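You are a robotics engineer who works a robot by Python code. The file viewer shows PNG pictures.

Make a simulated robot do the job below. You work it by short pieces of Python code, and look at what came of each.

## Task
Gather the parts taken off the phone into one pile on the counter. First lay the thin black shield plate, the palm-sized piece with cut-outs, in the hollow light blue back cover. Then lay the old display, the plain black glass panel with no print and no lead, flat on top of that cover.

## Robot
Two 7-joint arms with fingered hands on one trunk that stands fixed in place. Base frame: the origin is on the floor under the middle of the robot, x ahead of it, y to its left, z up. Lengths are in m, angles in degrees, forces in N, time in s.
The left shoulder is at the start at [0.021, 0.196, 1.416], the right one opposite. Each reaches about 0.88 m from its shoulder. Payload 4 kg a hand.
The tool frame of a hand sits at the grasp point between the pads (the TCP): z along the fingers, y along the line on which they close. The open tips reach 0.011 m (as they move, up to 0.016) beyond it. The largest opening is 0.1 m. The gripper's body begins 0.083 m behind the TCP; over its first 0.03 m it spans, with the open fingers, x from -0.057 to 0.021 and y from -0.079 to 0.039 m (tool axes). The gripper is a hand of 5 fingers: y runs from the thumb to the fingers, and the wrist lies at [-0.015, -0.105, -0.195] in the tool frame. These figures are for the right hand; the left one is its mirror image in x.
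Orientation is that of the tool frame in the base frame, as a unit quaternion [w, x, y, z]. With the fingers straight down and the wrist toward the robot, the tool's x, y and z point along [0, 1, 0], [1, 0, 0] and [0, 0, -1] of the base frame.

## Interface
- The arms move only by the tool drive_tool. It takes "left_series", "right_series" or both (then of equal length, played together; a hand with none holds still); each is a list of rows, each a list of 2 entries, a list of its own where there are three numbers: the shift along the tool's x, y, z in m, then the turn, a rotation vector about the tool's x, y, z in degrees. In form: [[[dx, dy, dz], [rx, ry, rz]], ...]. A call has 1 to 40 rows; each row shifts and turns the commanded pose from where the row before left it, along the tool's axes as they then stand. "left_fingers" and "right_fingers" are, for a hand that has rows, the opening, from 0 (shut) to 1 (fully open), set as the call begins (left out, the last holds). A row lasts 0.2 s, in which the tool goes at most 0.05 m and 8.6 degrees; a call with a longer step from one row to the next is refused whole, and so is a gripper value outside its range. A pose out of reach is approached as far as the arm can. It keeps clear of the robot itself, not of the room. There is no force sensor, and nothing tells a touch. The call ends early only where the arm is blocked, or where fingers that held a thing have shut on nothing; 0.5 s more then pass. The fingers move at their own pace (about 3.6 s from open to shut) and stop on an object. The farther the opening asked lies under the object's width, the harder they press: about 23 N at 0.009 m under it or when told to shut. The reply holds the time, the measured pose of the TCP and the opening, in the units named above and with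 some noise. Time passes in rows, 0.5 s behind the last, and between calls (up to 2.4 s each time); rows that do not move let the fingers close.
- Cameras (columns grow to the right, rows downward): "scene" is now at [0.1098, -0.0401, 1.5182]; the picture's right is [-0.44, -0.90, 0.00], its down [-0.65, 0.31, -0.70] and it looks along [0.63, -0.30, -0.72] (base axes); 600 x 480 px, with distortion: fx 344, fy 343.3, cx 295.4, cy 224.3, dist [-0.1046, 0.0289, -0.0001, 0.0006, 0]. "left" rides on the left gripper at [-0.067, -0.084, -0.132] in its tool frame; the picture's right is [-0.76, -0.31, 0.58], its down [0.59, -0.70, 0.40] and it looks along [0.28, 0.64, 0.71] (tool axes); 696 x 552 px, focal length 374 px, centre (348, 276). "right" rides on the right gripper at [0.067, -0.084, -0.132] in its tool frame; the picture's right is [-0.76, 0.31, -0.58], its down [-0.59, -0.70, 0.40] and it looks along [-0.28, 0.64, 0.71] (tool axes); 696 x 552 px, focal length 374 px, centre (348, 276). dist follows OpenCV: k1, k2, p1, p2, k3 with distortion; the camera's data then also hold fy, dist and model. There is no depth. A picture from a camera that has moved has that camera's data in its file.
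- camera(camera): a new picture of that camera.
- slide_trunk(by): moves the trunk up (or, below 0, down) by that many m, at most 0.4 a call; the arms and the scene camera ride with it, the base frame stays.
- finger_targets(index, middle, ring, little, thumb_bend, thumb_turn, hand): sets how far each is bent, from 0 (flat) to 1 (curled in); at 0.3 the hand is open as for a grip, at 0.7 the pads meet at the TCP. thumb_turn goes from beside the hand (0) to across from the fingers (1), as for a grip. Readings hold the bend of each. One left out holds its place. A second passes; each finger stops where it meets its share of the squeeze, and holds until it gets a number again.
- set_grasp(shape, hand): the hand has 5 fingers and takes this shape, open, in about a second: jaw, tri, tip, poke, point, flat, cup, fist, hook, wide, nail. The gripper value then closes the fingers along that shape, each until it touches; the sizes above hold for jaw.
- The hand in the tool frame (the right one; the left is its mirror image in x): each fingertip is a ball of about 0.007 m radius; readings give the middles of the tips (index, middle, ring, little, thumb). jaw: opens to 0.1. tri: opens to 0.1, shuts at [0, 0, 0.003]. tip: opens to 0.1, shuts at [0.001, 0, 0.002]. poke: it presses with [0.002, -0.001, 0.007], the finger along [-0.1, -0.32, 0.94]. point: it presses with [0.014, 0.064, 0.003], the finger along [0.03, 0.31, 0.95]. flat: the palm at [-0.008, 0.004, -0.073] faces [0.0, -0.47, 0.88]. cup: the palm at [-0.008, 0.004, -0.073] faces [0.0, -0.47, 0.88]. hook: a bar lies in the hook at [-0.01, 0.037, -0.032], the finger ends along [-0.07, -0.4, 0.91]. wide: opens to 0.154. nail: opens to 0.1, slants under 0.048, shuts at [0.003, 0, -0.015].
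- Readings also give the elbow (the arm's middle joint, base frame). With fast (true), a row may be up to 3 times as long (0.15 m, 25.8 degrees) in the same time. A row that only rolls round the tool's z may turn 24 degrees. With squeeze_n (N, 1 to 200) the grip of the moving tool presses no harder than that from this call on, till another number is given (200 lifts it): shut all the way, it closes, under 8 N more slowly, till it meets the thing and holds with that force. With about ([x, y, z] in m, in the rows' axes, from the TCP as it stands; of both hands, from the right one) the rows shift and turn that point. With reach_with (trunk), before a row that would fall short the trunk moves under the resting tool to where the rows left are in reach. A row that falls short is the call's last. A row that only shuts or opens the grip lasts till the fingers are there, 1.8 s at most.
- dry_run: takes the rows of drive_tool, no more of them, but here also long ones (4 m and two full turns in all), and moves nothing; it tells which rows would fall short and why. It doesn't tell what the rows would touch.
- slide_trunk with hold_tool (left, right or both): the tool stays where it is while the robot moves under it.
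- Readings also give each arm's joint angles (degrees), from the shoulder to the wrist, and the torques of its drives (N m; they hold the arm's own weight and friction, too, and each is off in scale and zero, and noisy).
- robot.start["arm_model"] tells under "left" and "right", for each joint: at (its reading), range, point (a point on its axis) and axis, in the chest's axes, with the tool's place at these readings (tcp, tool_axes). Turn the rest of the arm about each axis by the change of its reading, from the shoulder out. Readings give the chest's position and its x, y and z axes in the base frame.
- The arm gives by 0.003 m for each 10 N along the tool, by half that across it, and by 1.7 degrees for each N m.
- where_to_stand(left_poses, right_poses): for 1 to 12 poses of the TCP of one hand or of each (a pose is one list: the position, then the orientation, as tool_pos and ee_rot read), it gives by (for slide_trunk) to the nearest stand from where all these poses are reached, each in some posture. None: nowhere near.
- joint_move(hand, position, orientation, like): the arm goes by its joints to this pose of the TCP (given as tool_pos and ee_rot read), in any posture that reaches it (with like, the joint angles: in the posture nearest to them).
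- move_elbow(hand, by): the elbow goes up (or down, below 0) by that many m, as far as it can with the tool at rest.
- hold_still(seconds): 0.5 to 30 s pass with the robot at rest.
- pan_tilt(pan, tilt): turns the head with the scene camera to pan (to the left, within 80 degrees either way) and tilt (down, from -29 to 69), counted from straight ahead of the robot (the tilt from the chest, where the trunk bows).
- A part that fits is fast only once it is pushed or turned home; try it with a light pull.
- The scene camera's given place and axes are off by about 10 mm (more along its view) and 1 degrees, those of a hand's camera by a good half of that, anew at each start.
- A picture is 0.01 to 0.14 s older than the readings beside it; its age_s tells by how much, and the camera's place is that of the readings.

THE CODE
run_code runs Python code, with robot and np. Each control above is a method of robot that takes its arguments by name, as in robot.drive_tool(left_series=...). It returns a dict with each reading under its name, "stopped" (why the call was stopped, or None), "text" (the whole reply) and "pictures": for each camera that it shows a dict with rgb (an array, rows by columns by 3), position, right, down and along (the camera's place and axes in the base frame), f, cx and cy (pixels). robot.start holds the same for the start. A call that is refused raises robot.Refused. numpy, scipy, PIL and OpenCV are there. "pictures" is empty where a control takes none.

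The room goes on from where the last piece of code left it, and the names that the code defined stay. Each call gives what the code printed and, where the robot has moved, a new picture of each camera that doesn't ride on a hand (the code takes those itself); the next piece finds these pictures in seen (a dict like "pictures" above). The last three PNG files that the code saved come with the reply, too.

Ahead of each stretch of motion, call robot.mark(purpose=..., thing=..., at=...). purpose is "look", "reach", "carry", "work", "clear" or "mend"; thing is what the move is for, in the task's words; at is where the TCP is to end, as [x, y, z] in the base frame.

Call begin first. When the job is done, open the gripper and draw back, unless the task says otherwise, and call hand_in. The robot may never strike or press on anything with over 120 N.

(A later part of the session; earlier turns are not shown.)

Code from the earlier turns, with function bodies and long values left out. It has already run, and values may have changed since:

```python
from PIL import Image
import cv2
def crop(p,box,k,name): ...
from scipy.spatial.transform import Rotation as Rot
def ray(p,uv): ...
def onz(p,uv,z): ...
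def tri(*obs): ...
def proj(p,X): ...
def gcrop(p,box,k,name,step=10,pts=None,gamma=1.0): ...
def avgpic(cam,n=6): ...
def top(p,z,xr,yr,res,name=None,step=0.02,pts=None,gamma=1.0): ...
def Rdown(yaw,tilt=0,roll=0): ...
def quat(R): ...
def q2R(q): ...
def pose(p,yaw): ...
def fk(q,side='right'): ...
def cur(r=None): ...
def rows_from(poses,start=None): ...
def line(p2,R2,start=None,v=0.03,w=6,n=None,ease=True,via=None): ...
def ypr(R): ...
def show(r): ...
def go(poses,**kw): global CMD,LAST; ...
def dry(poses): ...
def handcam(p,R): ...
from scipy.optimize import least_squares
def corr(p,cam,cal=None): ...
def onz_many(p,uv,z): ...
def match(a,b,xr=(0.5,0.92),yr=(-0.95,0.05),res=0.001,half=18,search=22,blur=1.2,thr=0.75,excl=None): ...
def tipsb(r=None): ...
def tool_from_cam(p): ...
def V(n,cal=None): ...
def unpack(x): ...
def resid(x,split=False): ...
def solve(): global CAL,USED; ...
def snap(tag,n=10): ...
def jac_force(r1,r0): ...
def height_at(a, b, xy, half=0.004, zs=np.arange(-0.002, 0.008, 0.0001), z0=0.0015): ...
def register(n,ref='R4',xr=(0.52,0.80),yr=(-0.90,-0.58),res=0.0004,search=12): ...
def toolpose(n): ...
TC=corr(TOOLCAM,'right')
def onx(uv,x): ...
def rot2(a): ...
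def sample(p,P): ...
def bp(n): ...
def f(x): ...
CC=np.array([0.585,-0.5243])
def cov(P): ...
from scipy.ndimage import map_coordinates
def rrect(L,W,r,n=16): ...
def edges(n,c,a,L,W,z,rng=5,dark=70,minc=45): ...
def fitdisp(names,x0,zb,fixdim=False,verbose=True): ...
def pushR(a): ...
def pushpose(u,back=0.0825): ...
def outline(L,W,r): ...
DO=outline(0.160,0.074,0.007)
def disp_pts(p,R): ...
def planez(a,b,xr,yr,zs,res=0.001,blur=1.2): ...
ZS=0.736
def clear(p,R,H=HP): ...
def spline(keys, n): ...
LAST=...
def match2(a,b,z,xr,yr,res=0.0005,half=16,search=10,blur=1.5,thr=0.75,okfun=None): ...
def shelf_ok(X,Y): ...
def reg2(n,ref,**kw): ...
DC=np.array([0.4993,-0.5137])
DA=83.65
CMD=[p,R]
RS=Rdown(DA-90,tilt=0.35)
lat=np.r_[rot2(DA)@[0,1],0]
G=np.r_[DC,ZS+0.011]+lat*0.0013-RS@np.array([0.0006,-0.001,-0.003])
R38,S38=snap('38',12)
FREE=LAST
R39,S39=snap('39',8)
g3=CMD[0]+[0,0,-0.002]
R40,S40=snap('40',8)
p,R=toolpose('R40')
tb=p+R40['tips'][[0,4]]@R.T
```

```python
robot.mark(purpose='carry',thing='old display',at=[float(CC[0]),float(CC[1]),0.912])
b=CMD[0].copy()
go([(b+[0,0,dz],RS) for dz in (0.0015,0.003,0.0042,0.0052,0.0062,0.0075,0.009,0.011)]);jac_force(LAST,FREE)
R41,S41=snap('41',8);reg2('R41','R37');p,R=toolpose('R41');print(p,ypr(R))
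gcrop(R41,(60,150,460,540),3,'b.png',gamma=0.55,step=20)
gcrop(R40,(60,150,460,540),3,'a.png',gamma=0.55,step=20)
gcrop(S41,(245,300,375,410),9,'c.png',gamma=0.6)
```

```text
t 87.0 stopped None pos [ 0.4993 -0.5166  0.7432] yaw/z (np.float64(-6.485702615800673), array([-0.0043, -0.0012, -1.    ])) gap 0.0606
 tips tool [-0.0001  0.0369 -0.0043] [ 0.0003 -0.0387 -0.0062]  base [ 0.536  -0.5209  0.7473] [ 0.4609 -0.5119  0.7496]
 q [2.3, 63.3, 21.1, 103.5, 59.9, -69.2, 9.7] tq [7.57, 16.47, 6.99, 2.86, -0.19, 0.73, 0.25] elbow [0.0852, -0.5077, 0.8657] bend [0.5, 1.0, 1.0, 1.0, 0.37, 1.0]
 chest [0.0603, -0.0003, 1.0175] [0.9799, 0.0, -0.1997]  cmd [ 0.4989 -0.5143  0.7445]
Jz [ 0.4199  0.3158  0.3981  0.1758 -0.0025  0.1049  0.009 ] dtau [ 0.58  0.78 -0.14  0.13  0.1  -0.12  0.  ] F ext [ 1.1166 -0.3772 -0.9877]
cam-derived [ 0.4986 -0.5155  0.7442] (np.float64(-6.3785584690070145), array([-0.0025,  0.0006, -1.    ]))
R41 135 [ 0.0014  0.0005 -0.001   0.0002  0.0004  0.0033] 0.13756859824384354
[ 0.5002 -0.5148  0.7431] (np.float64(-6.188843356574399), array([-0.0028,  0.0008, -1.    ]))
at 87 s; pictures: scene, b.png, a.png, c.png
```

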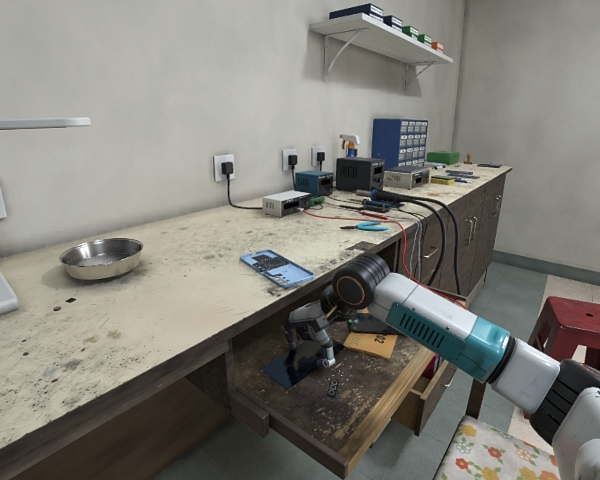

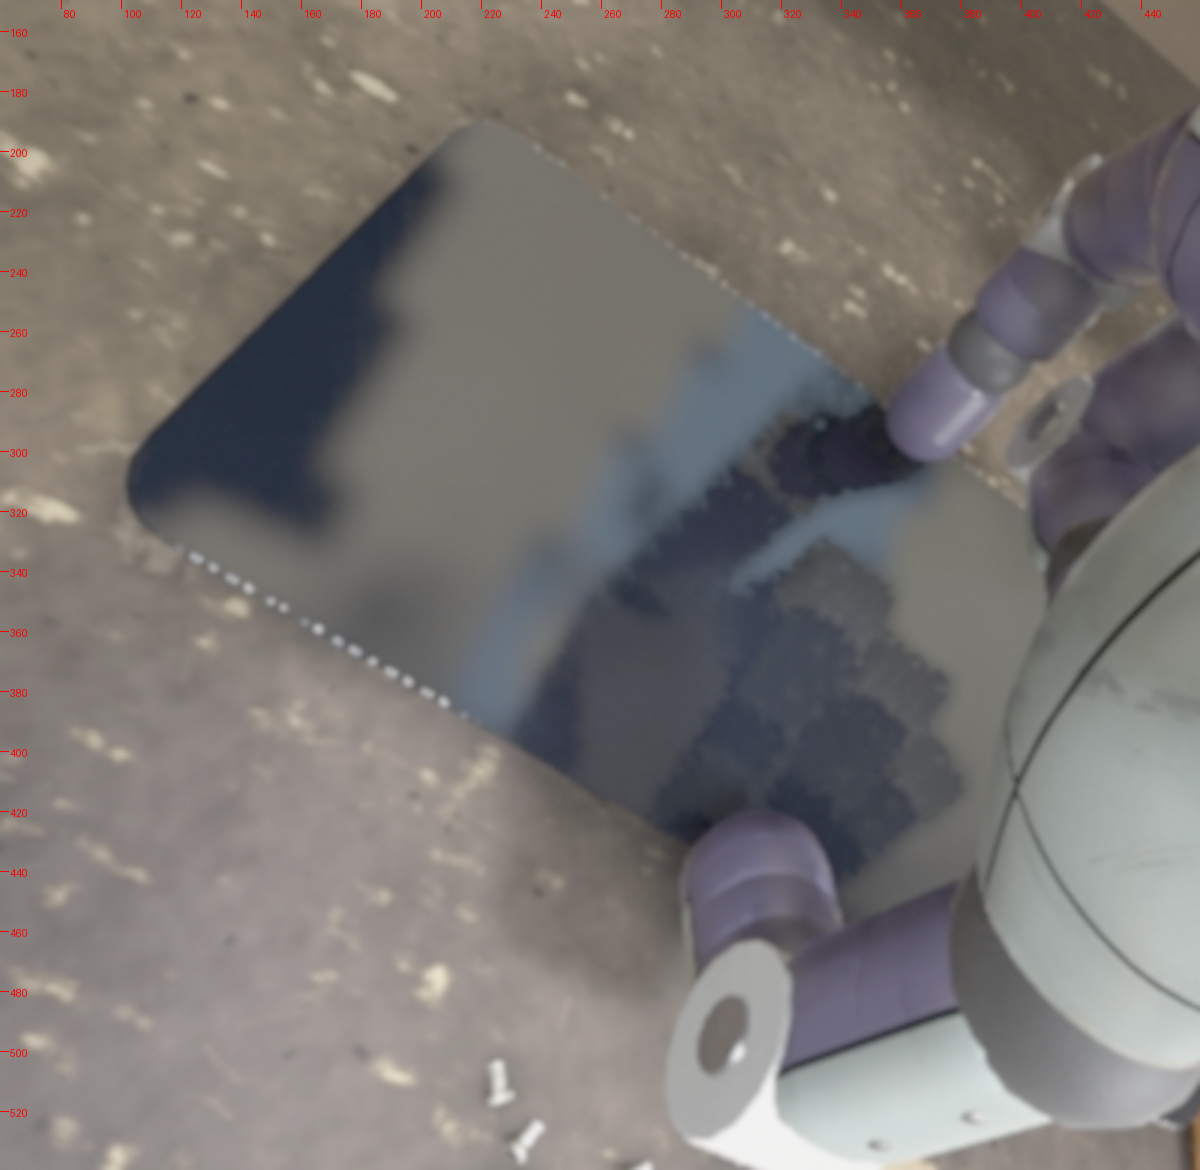

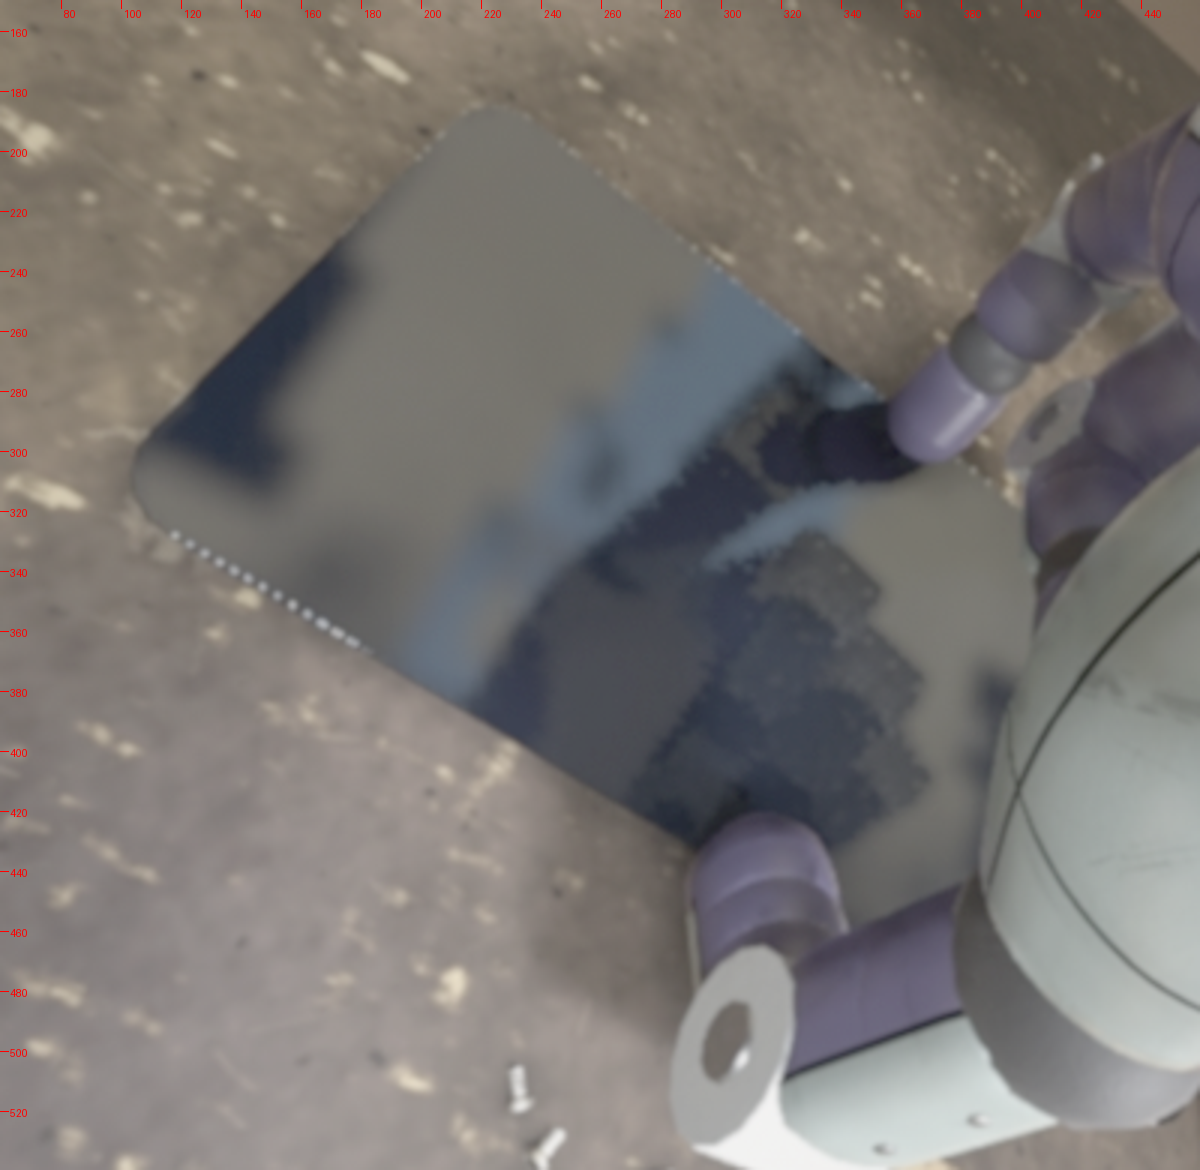

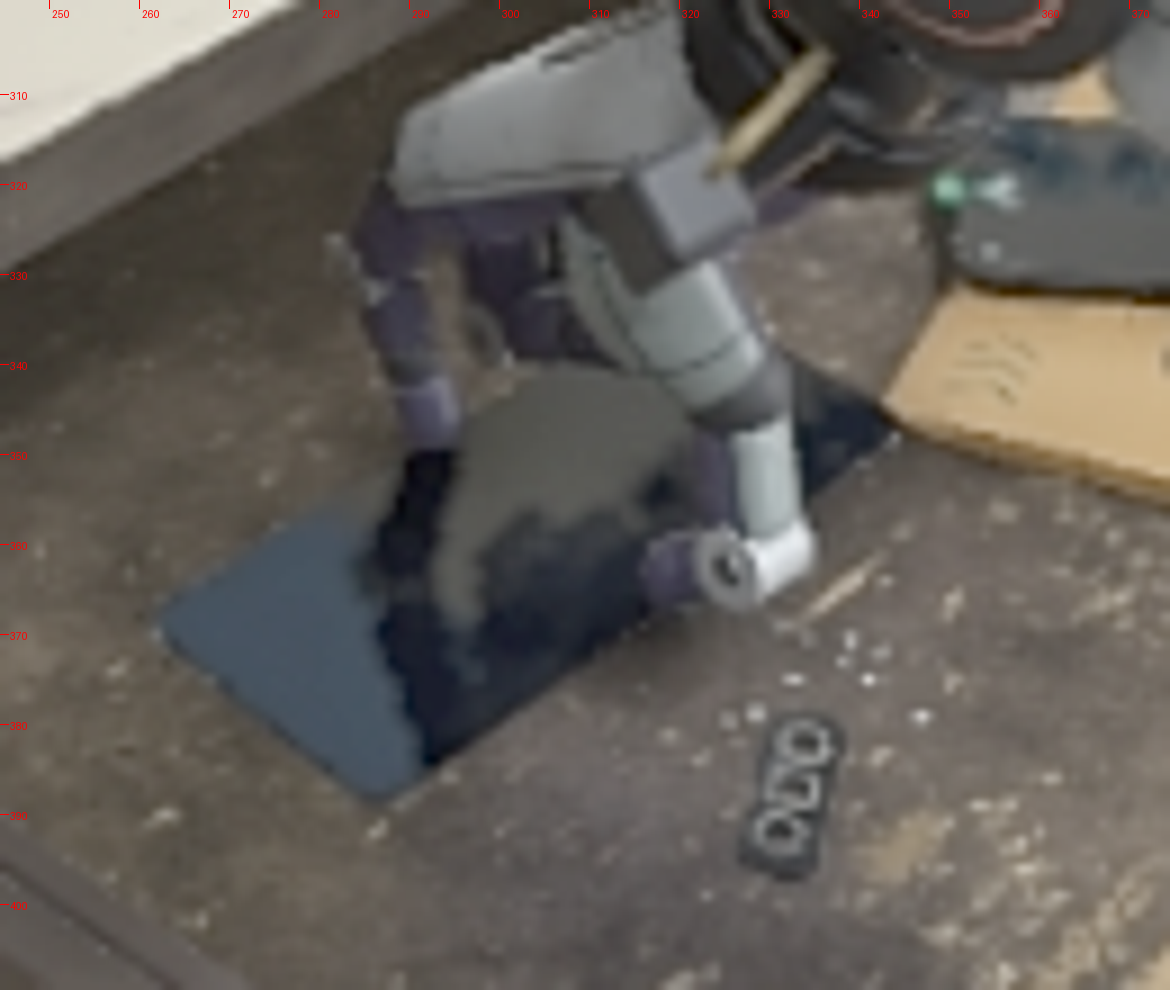

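```python
def dpose(x):
    # x: tx,ty,tz (mm, tool), pitch about tool y, yaw about tool z, roll about tool x (deg)
    return np.array(x[:3])/1000,Rot.from_euler('yzx',x[3:6],degrees=True).as_matrix()
PP,NN=rrect(0.160,0.074,0.008,24)
keep=((NN[:,0]>0)|((NN[:,1]>0)&(PP[:,0]>0.008))|((NN[:,1]<0)&(PP[:,0]>0.010)))
PP,NN=PP[keep],NN[keep]
def held_fit(pic,x0,free=(0,1,3,4),rng=7):
    g=cv2.GaussianBlur(np.log(pic['rgb'].astype(np.float32)+12),(0,0),0.8);x=np.array(x0,float)
    def uvn(x):
        t,Rr=dpose(x);X=t+np.c_[PP,PP[:,0]*0]@Rr.T;u=proj(TC,X)
        tt=proj(TC,X+np.c_[-NN[:,1],NN[:,0],NN[:,0]*0]@Rr.T*0.001)-u;d=np.c_[-tt[:,1],tt[:,0]];return u,d/np.linalg.norm(d,axis=1)[:,None]
    for r in (rng,4,2.5):
        u,d=uvn(x);ts=np.arange(-r,r,0.2);tg=np.c_[d[:,1],-d[:,0]]
        v=0
        for k in np.linspace(-4,4,5):
            q=u[:,None]+ts[None,:,None]*d[:,None]+k*tg[:,None]
            v=v+np.stack([map_coordinates(g[...,c],[q[...,1],q[...,0]],order=3,prefilter=False) for c in range(3)],-1)
        gr=np.linalg.norm(np.gradient(v,axis=1),axis=2);e=u+ts[gr.argmax(1)][:,None]*d
        def f(y):
            x2=x.copy();x2[list(free)]=y;u2,d2=uvn(x2);return ((e-u2)*d2).sum(1)
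        s=least_squares(f,x[list(free)],loss='cauchy',f_scale=0.6);x[list(free)]=s.x
    print('held',x.round(2),'med res',np.median(abs(s.fun)).round(2));return x
def held_pts(x): t,Rr=dpose(x);return t+DO@Rr.T
X40=held_fit(R40,[0.5,2,1.6,0,0,0])
X41=held_fit(R41,X40+[0,0,0,3,0,0])
gcrop(R41,(60,150,460,540),3,'b.png',gamma=0.55,step=20,pts=proj(TC,held_pts(X41)))
for n,x in [('R40',X40),('R41',X41)]:
    p,R=toolpose(n);print((p+held_pts(x)@R.T)[[1,4,7,10],2]-ZS)
```

```text
held [ 0.51  0.92  1.6   2.82 -0.35  0.  ] med res 0.35
held [ 0.75  0.9   1.6  -1.32  0.76  0.  ] med res 0.19
[ 0.0042 -0.0024 -0.0026  0.004 ]
[0.0037 0.0072 0.0074 0.0039]
at 87 s; pictures: b.png
```

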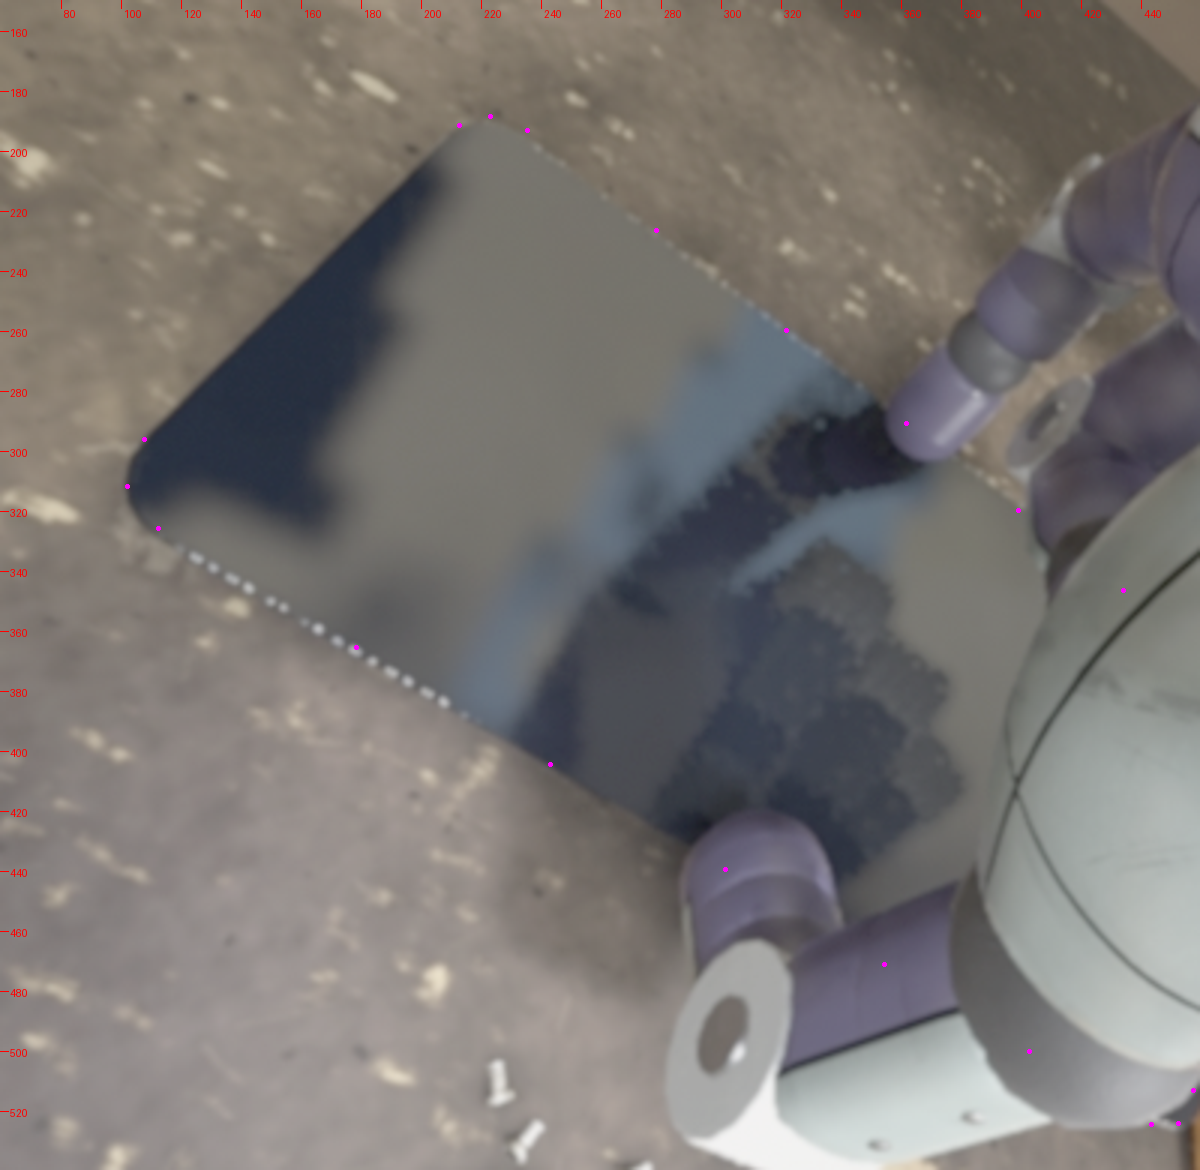

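```python
b=CMD[0].copy()
go([(b+[-0.001*i,0,dz],RS) for i,dz in enumerate((0.002,0.004,0.006,0.008))])
R42,S42=snap('42',8);reg2('R42','R37');p,R=toolpose('R42');print(p,ypr(R))
X42=held_fit(R42,X41+[0,0,0,-3,0,0],rng=10)
gcrop(R42,(60,150,480,550),3,'b.png',gamma=0.55,step=20,pts=proj(TC,held_pts(X42)))
gcrop(S42,(245,300,375,410),9,'c.png',gamma=0.6,pts=proj(V('S42'),p+held_pts(X42)@R.T))
```

```text
t 88.1 stopped None pos [ 0.4959 -0.5155  0.7504] yaw/z (np.float64(-6.485702615800673), array([-0.0043, -0.0012, -1.    ])) gap 0.0606
 tips tool [-0.0001  0.0369 -0.0043] [ 0.0003 -0.0387 -0.0062]  base [ 0.5326 -0.5198  0.7545] [ 0.4575 -0.5108  0.7568]
 q [1.5, 63.5, 22.7, 104.4, 60.3, -70.3, 9.9] tq [6.64, 15.97, 7.15, 2.99, -0.16, 0.73, 0.2] elbow [0.0835, -0.5095, 0.8683] bend [0.5, 1.0, 1.0, 1.0, 0.37, 1.0]
 chest [0.0603, -0.0002, 1.0175] [0.9799, 0.0, -0.1997]  cmd [ 0.4959 -0.5143  0.7525]
cam-derived [ 0.4959 -0.5149  0.7521] (np.float64(-6.2736093467292555), array([-0.0034, -0.0014, -1.    ]))
R42 147 [ 0.0011  0.0004 -0.0013  0.002  -0.      0.0011] 0.13965683623847336
[ 0.4971 -0.5141  0.7507] (np.float64(-6.21103300005359), array([-0.0034,  0.0006, -1.    ]))
held [ 0.91  1.29  1.6  -7.2   0.75  0.  ] med res 0.26
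at 88 s; pictures: scene, b.png, c.png
```

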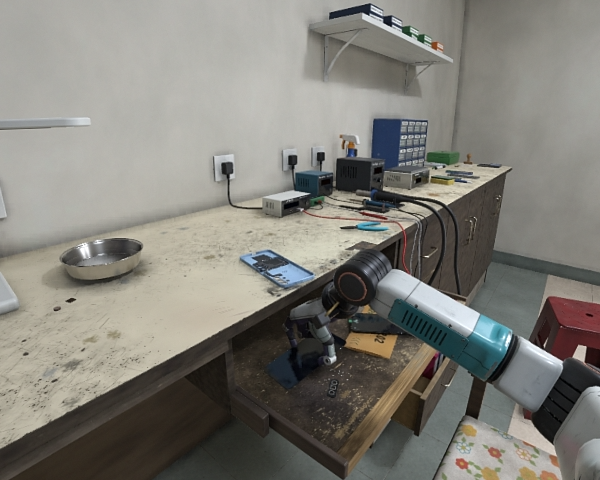

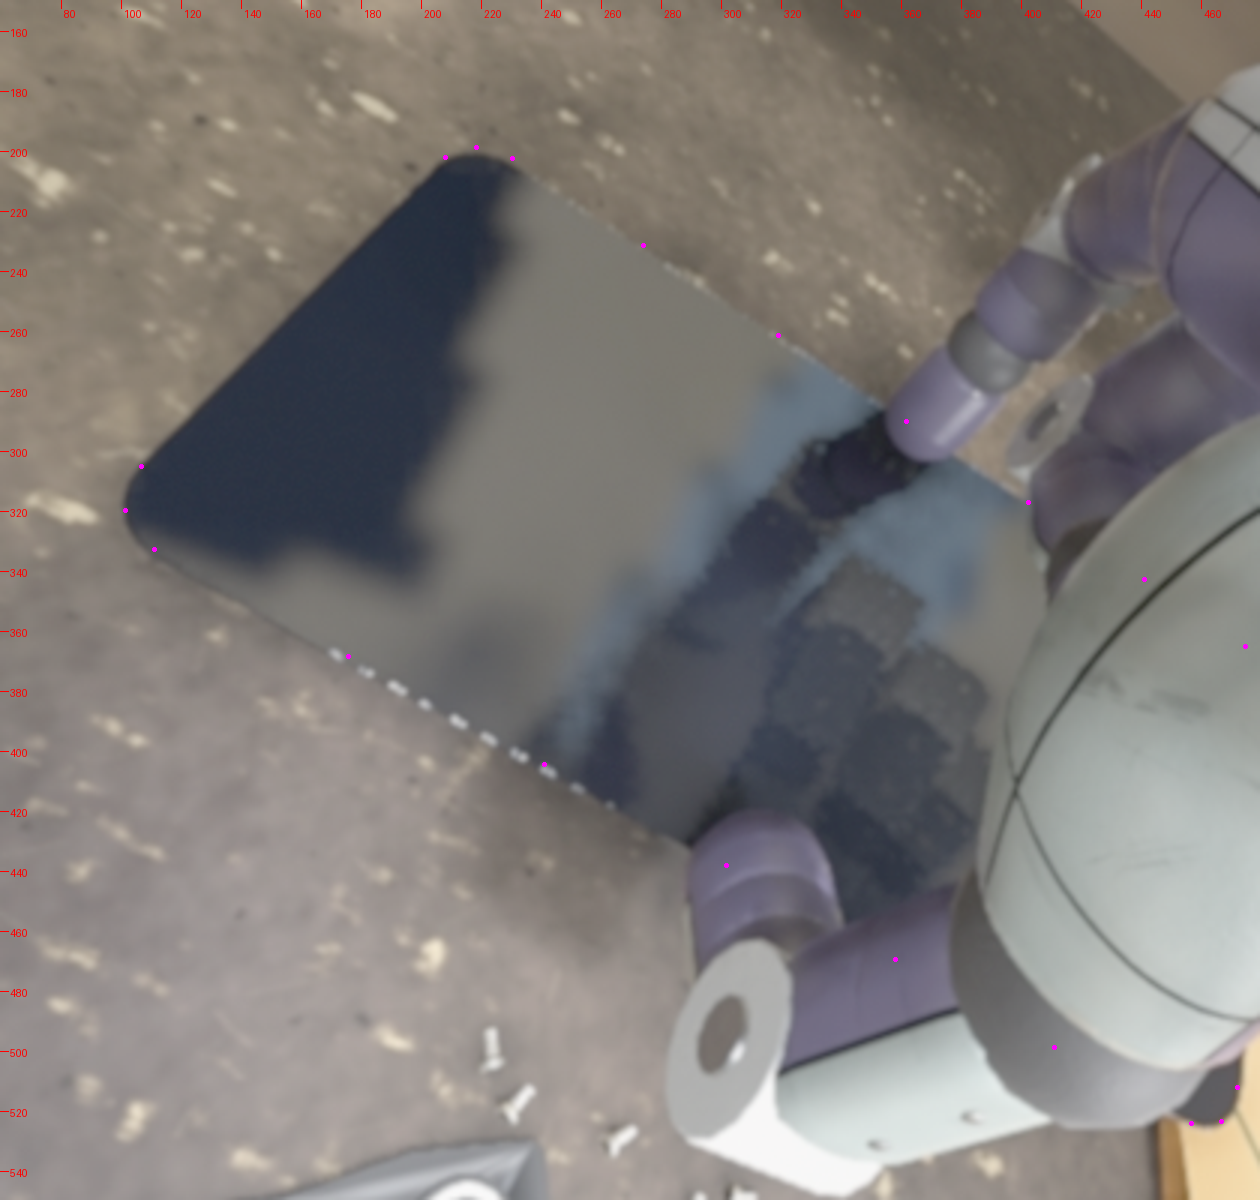

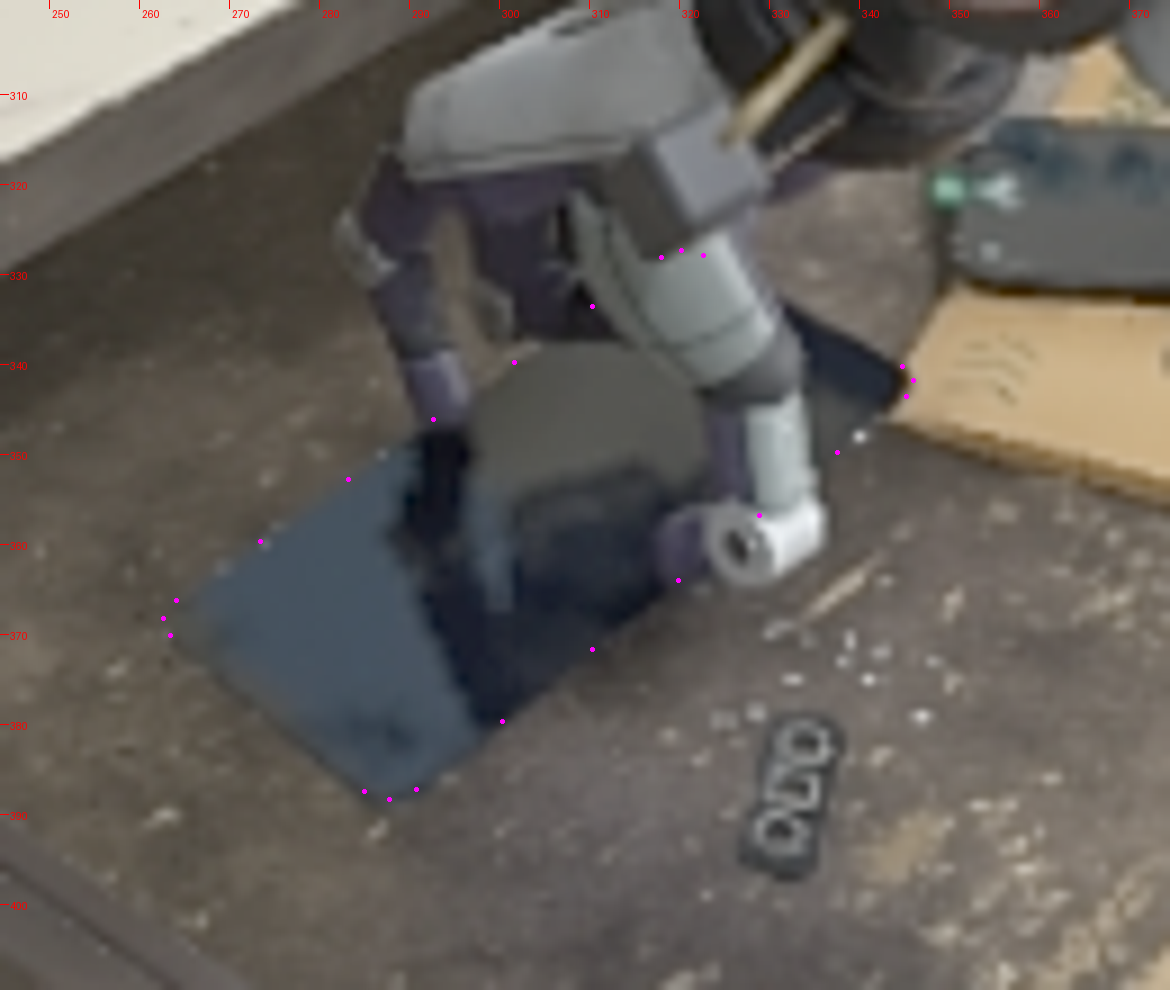

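```python
robot.mark(purpose='carry',thing='old display',at=[float(CC[0]),float(CC[1]),0.912])
LAST=robot.finger_targets(little=0.68,hand='right');show(LAST);print(LAST['right_fingertips'],LAST['right_shape'])
R43,S43=snap('43',8);reg2('R43','R37');p,R=toolpose('R43');print(p,ypr(R))
X43=held_fit(R43,X42,rng=10)
gcrop(R43,(60,150,480,550),3,'b.png',gamma=0.55,step=20,pts=proj(TC,held_pts(X43)))
gcrop(S43,(245,300,375,410),9,'c.png',gamma=0.6)
```

```text
t 89.1 stopped None pos [ 0.4962 -0.5157  0.7508] yaw/z (np.float64(-6.485702615800673), array([-0.0043, -0.0012, -1.    ])) gap 0.0595
 tips tool [-0.0001  0.0369 -0.0043] [ 0.0003 -0.0387 -0.0062]  base [ 0.5329 -0.52    0.7549] [ 0.4578 -0.511   0.7572]
 q [1.6, 63.5, 22.6, 104.4, 60.4, -70.3, 9.9] tq [7.07, 16.34, 7.03, 2.75, -0.23, 0.83, 0.24] elbow [0.0838, -0.5084, 0.8682] bend [0.5, 1.0, 1.0, 1.0, 0.37, 1.0]
 chest [0.0603, -0.0003, 1.0175] [0.9799, 0.0, -0.1997]  cmd [ 0.4959 -0.5143  0.7525]
[[-0.0001, 0.0369, -0.0043], [-0.0083, -0.0162, -0.0491], [-0.022, -0.0187, -0.0546], [-0.0328, -0.0165, -0.0593], [0.0003, -0.0387, -0.0062]] fingers
cam-derived [ 0.4961 -0.515   0.7526] (np.float64(-6.25166505198308), array([-0.0032, -0.0014, -1.    ]))
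R43 147 [ 0.0009  0.0003 -0.001   0.0017  0.0002  0.0009] 0.11731244995039489
[ 0.497  -0.5144  0.7514] (np.float64(-6.202552056895041), array([-0.0034,  0.0003, -1.    ]))
held [ 0.76  1.28  1.6  -6.88  0.49  0.  ] med res 0.15
at 89 s; pictures: scene, b.png, c.png
```

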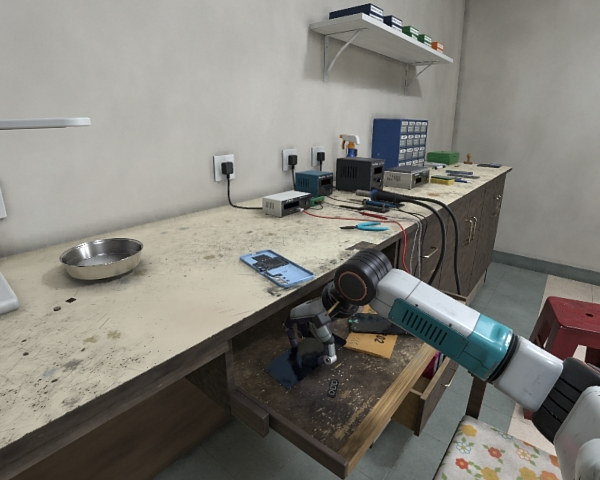

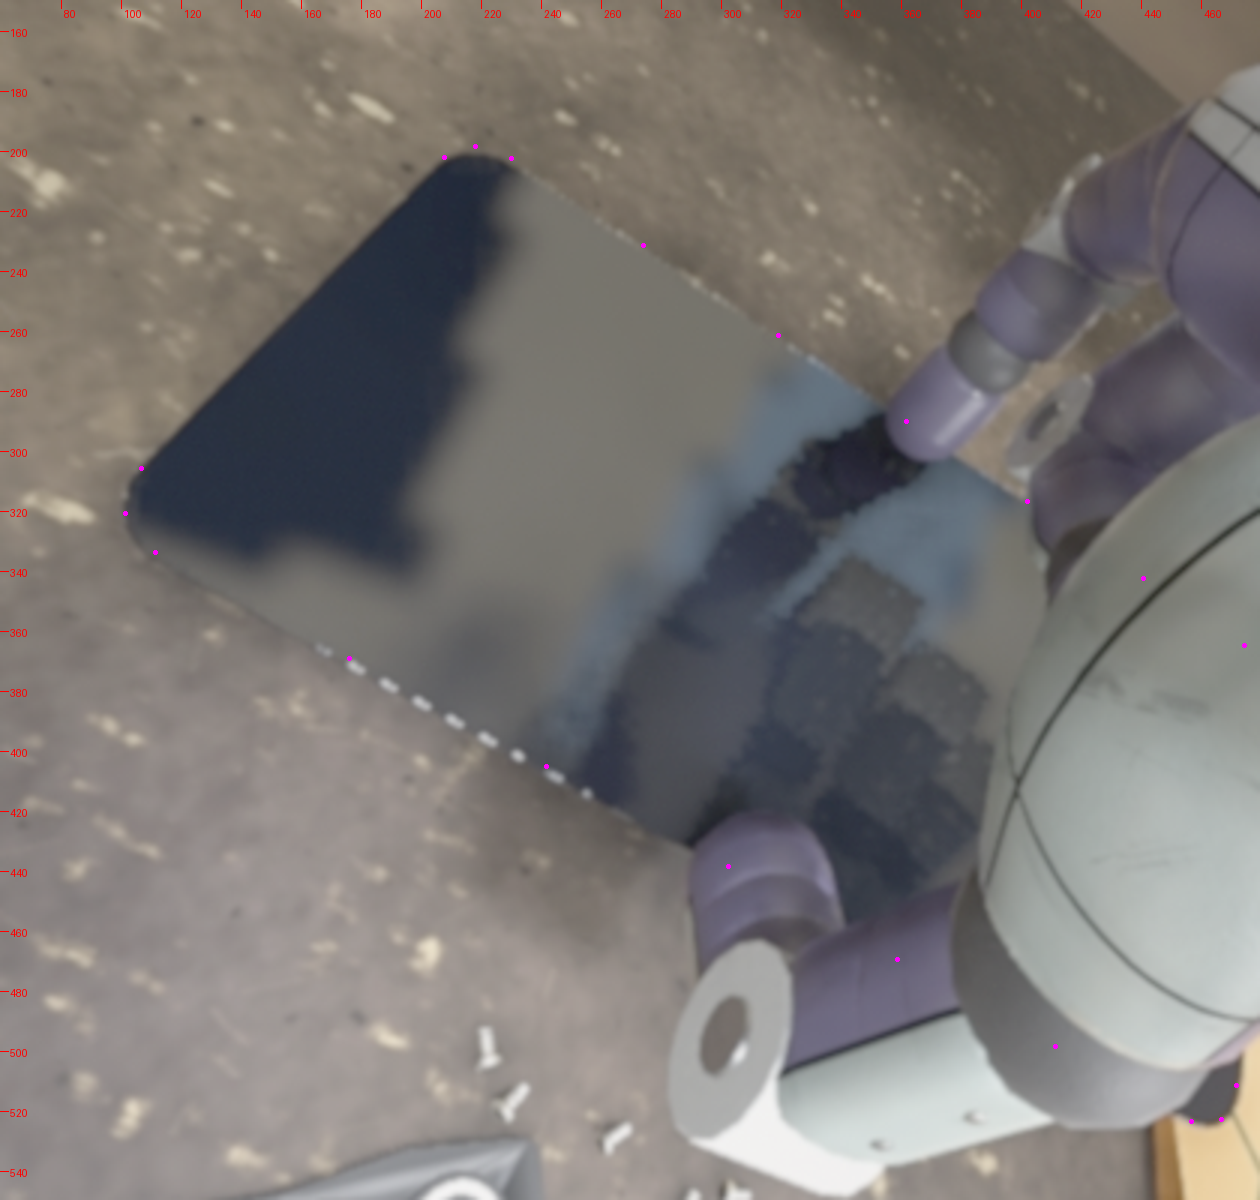

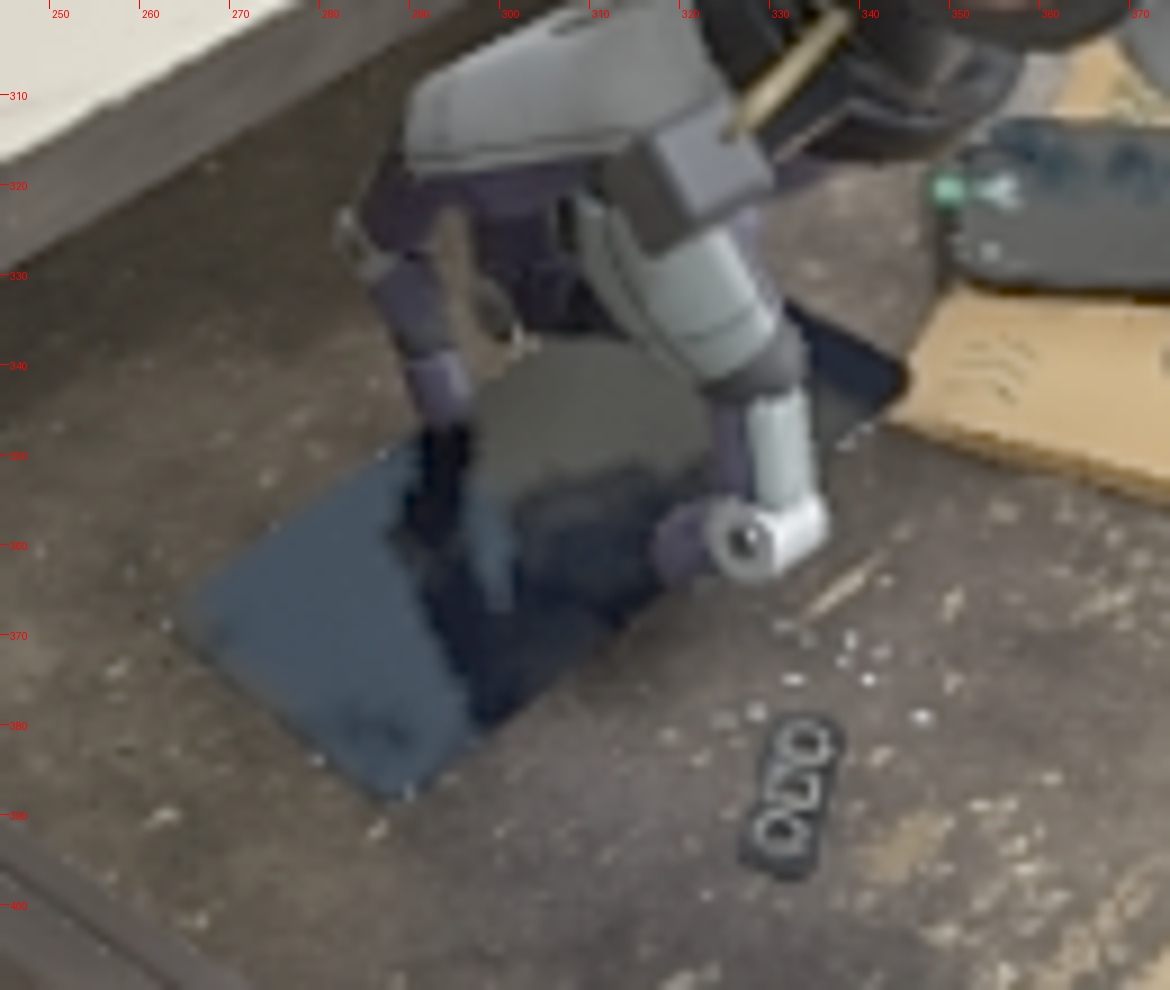

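```python
print(LAST['text'])
a=avgpic('right',8)
im=Image.new('RGB',(1440,640))
for i,q in enumerate([R42,R43,a]):
    gcrop(q,(300,290,420,450),4,'t.png',gamma=0.4);im.paste(Image.open('t.png'),(480*i,0))
im.save('t.png')
```

```text
time_s: 89.1
left_tool_pos: [0.3115, -0.017, 0.7014]
left_ee_rot: [-0.02, 0.708, 0.706, -0.021]
left_finger_gap: 0.0999
left_shape: jaw
left_bend: [0.3, 0.3, 0.3, 0.3, 0.3, 0.98]
left_fingertips: [[-0.0062, 0.0552, -0.0001], [0.0116, 0.057, 0.0033], [0.028, 0.0579, -0.0001], [0.0432, 0.0533, -0.0211], [-0.0001, -0.0585, 0.003]]
left_joint angles: [6.6, -2.2, -52.7, 143.6, -34.3, -114.7, 29.2]
left_joint torques: [3.82, -4.63, -0.65, 6.42, -0.18, 0.72, 0.05]
left_elbow: [0.0697, 0.1569, 0.67]
right_tool_pos: [0.4962, -0.5157, 0.7508]
right_ee_rot: [-0.001, 0.746, 0.666, -0.002]
right_finger_gap: 0.0595
right_shape: fingers
right_bend: [0.5, 1.0, 1.0, 1.0, 0.37, 1.0]
right_fingertips: [[-0.0001, 0.0369, -0.0043], [-0.0083, -0.0162, -0.0491], [-0.022, -0.0187, -0.0546], [-0.0328, -0.0165, -0.0593], [0.0003, -0.0387, -0.0062]]
right_joint angles: [1.6, 63.5, 22.6, 104.4, 60.4, -70.3, 9.9]
right_joint torques: [7.07, 16.34, 7.03, 2.75, -0.23, 0.83, 0.24]
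right_elbow: [0.0838, -0.5084, 0.8682]
trunk travel left (down, up): [-0.214, 0.533]
chest position: [0.0603, -0.0003, 1.0175]
chest axes: [[0.9799, 0.0, -0.1997], [0.0, 1.0, 0.0002], [0.1997, -0.0002, 0.9799]]
head pan, tilt: [-49.9, 16.0]
at 89 s; pictures: t.png
```

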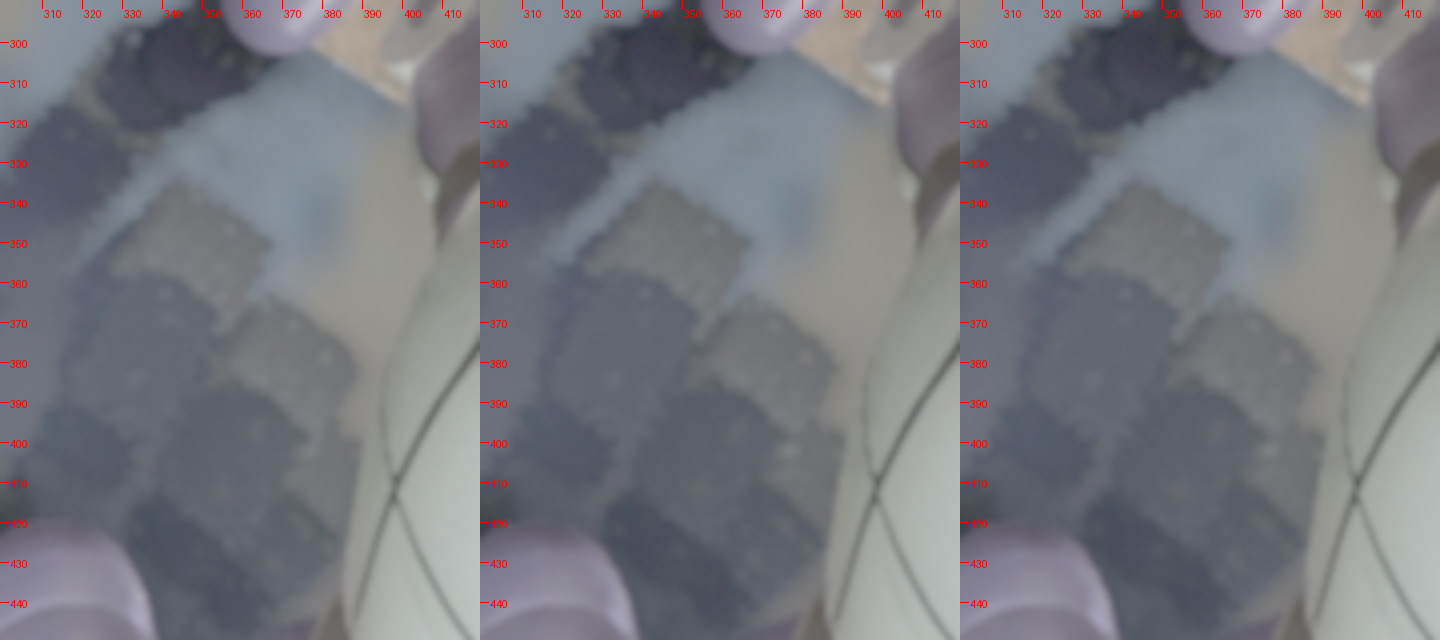

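```python
LAST=robot.finger_targets(little=0.42,hand='right');show(LAST);print(LAST['right_fingertips'],LAST['right_shape'])
R44,S44=snap('44',8);reg2('R44','R37');p,R=toolpose('R44');print(p,ypr(R))
X44=held_fit(R44,X43,rng=10)
gcrop(R44,(60,150,480,550),3,'b.png',gamma=0.55,step=20,pts=proj(TC,held_pts(X44)))
gcrop(S44,(245,300,375,410),9,'c.png',gamma=0.6)
```

```text
t 90.3 stopped None pos [ 0.4962 -0.5157  0.7507] yaw/z (np.float64(-6.485702615800673), array([-0.0043, -0.0012, -1.    ])) gap 0.0595
 tips tool [-0.0001  0.0369 -0.0043] [ 0.0003 -0.0387 -0.0062]  base [ 0.5329 -0.52    0.7548] [ 0.4578 -0.511   0.7571]
 q [1.6, 63.5, 22.6, 104.4, 60.4, -70.3, 9.9] tq [7.19, 16.05, 7.05, 2.8, -0.24, 0.82, 0.24] elbow [0.0838, -0.5084, 0.8682] bend [0.5, 1.0, 1.0, 0.98, 0.37, 1.0]
 chest [0.0603, -0.0003, 1.0175] [0.9799, 0.0, -0.1997]  cmd [ 0.4959 -0.5143  0.7525]
[[-0.0001, 0.0369, -0.0043], [-0.0083, -0.0162, -0.0491], [-0.0234, -0.0184, -0.0559], [-0.0353, -0.0164, -0.0537], [0.0003, -0.0387, -0.0062]] fingers
cam-derived [ 0.4961 -0.515   0.7524] (np.float64(-6.250942432457142), array([-0.0033, -0.0013, -1.    ]))
R44 147 [ 0.0009  0.0003 -0.0009  0.0016  0.0002  0.0009] 0.11378736830188013
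[ 0.497  -0.5144  0.7514] (np.float64(-6.198108223897443), array([-0.0035,  0.0003, -1.    ]))
held [ 0.79  1.33  1.6  -6.98  0.5   0.  ] med res 0.12
at 90 s; pictures: scene, b.png, c.png
```

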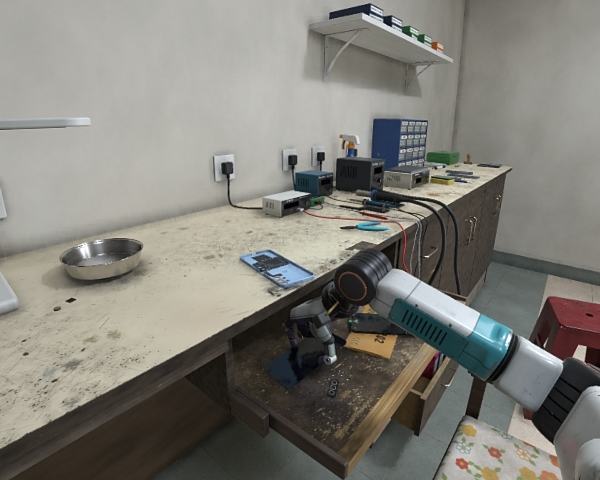

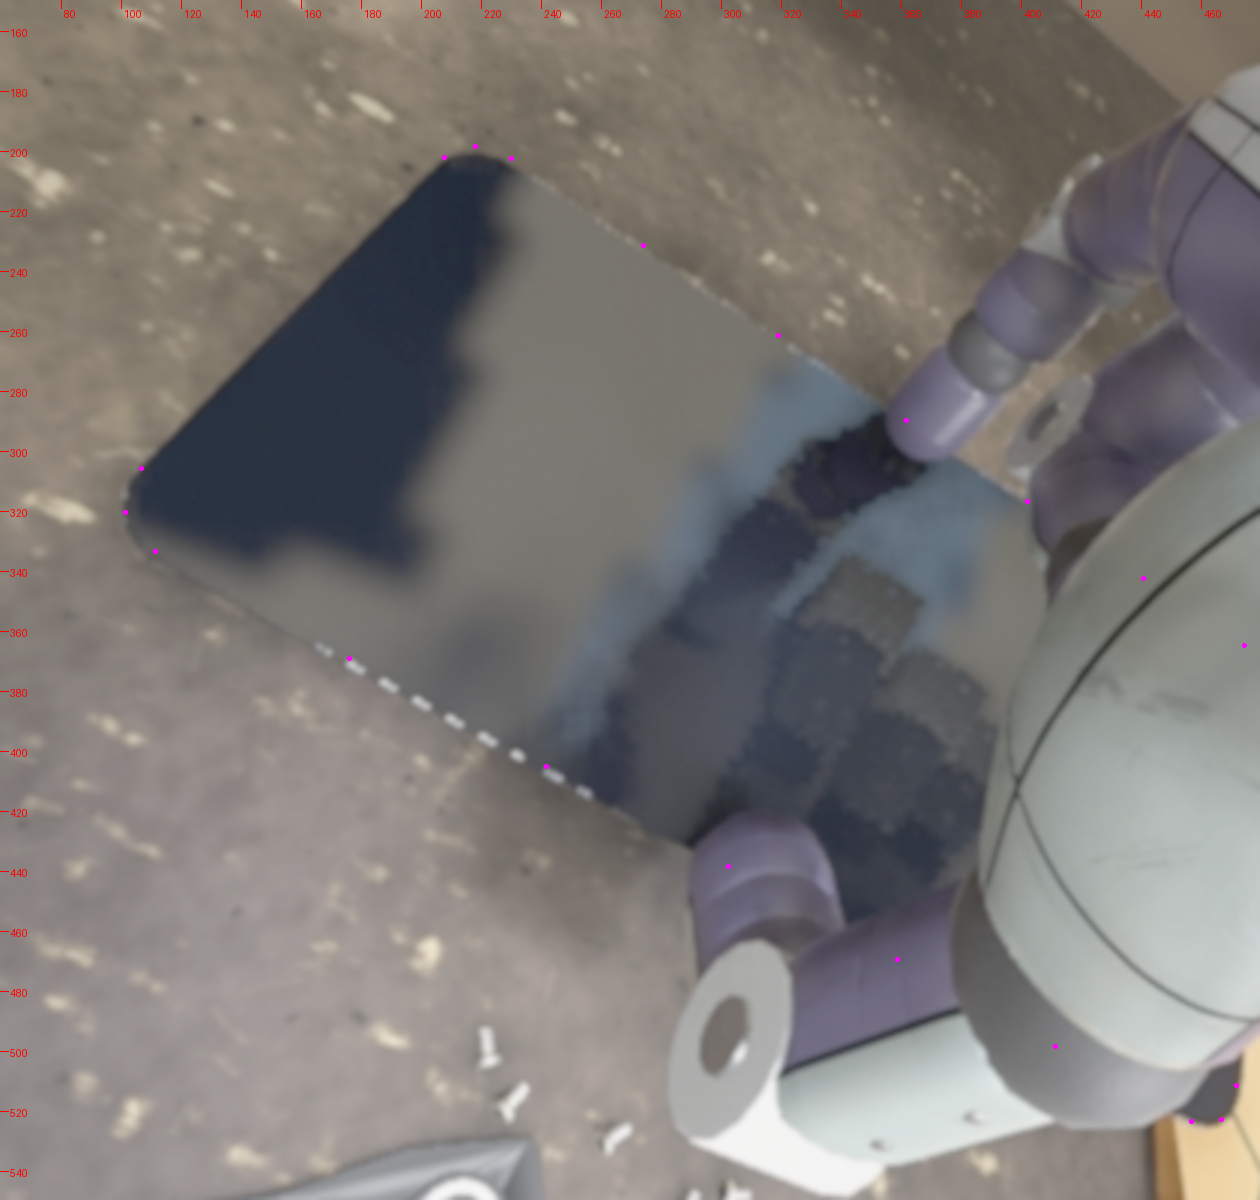

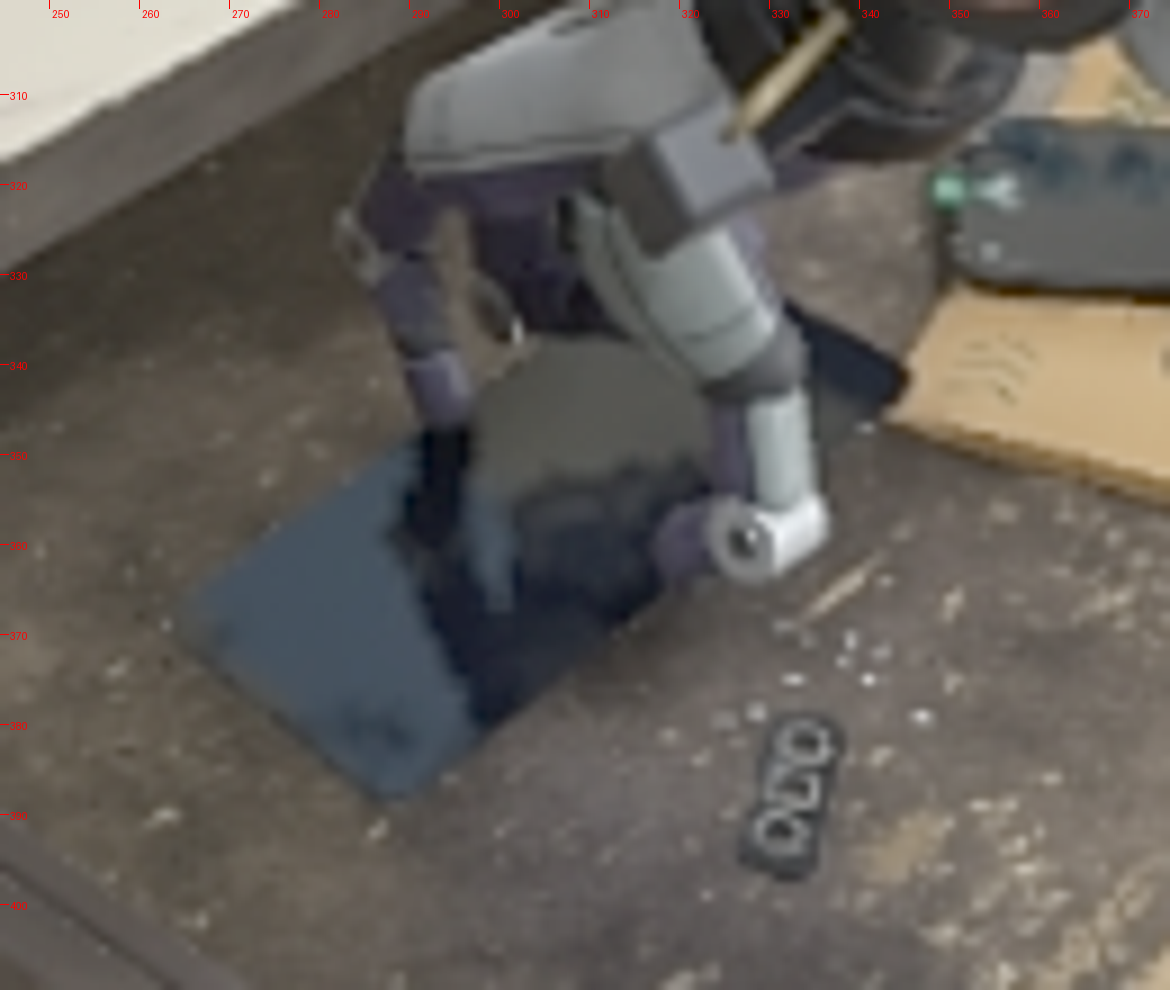

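```python
LAST=robot.finger_targets(little=0.17,hand='right');show(LAST);print(LAST['right_fingertips'],LAST['right_shape'])
R45,S45=snap('45',8);reg2('R45','R37');p,R=toolpose('R45');print(p,ypr(R))
X45=held_fit(R45,X44,rng=10)
gcrop(R45,(60,150,480,550),3,'b.png',gamma=0.55,step=20,pts=proj(TC,held_pts(X45)))
gcrop(S45,(245,300,375,410),9,'c.png',gamma=0.6)
```

```text
t 91.6 stopped None pos [ 0.4962 -0.5157  0.7507] yaw/z (np.float64(-6.485702615800673), array([-0.0043, -0.0012, -1.    ])) gap 0.0595
 tips tool [-0.0001  0.0369 -0.0043] [ 0.0003 -0.0387 -0.0062]  base [ 0.5329 -0.52    0.7548] [ 0.4578 -0.511   0.7571]
 q [1.6, 63.5, 22.6, 104.4, 60.4, -70.3, 9.9] tq [7.01, 16.21, 7.0, 2.73, -0.24, 0.84, 0.23] elbow [0.0838, -0.5084, 0.8682] bend [0.5, 1.0, 1.0, 0.93, 0.37, 1.0]
 chest [0.0603, -0.0003, 1.0175] [0.9799, 0.0, -0.1997]  cmd [ 0.4959 -0.5143  0.7525]
[[-0.0001, 0.0369, -0.0043], [-0.0083, -0.0162, -0.0491], [-0.0228, -0.0192, -0.0562], [-0.0362, -0.0145, -0.0449], [0.0003, -0.0387, -0.0062]] fingers
cam-derived [ 0.4961 -0.515   0.7524] (np.float64(-6.248691726779031), array([-0.0034, -0.0013, -1.    ]))
R45 147 [ 0.0009  0.0003 -0.0009  0.0016  0.0001  0.0008] 0.11677911845067643
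[ 0.497  -0.5144  0.7514] (np.float64(-6.200324356648667), array([-0.0034,  0.0002, -1.    ]))
held [ 0.79  1.35  1.6  -6.97  0.49  0.  ] med res 0.11
at 92 s; pictures: scene, b.png, c.png
```

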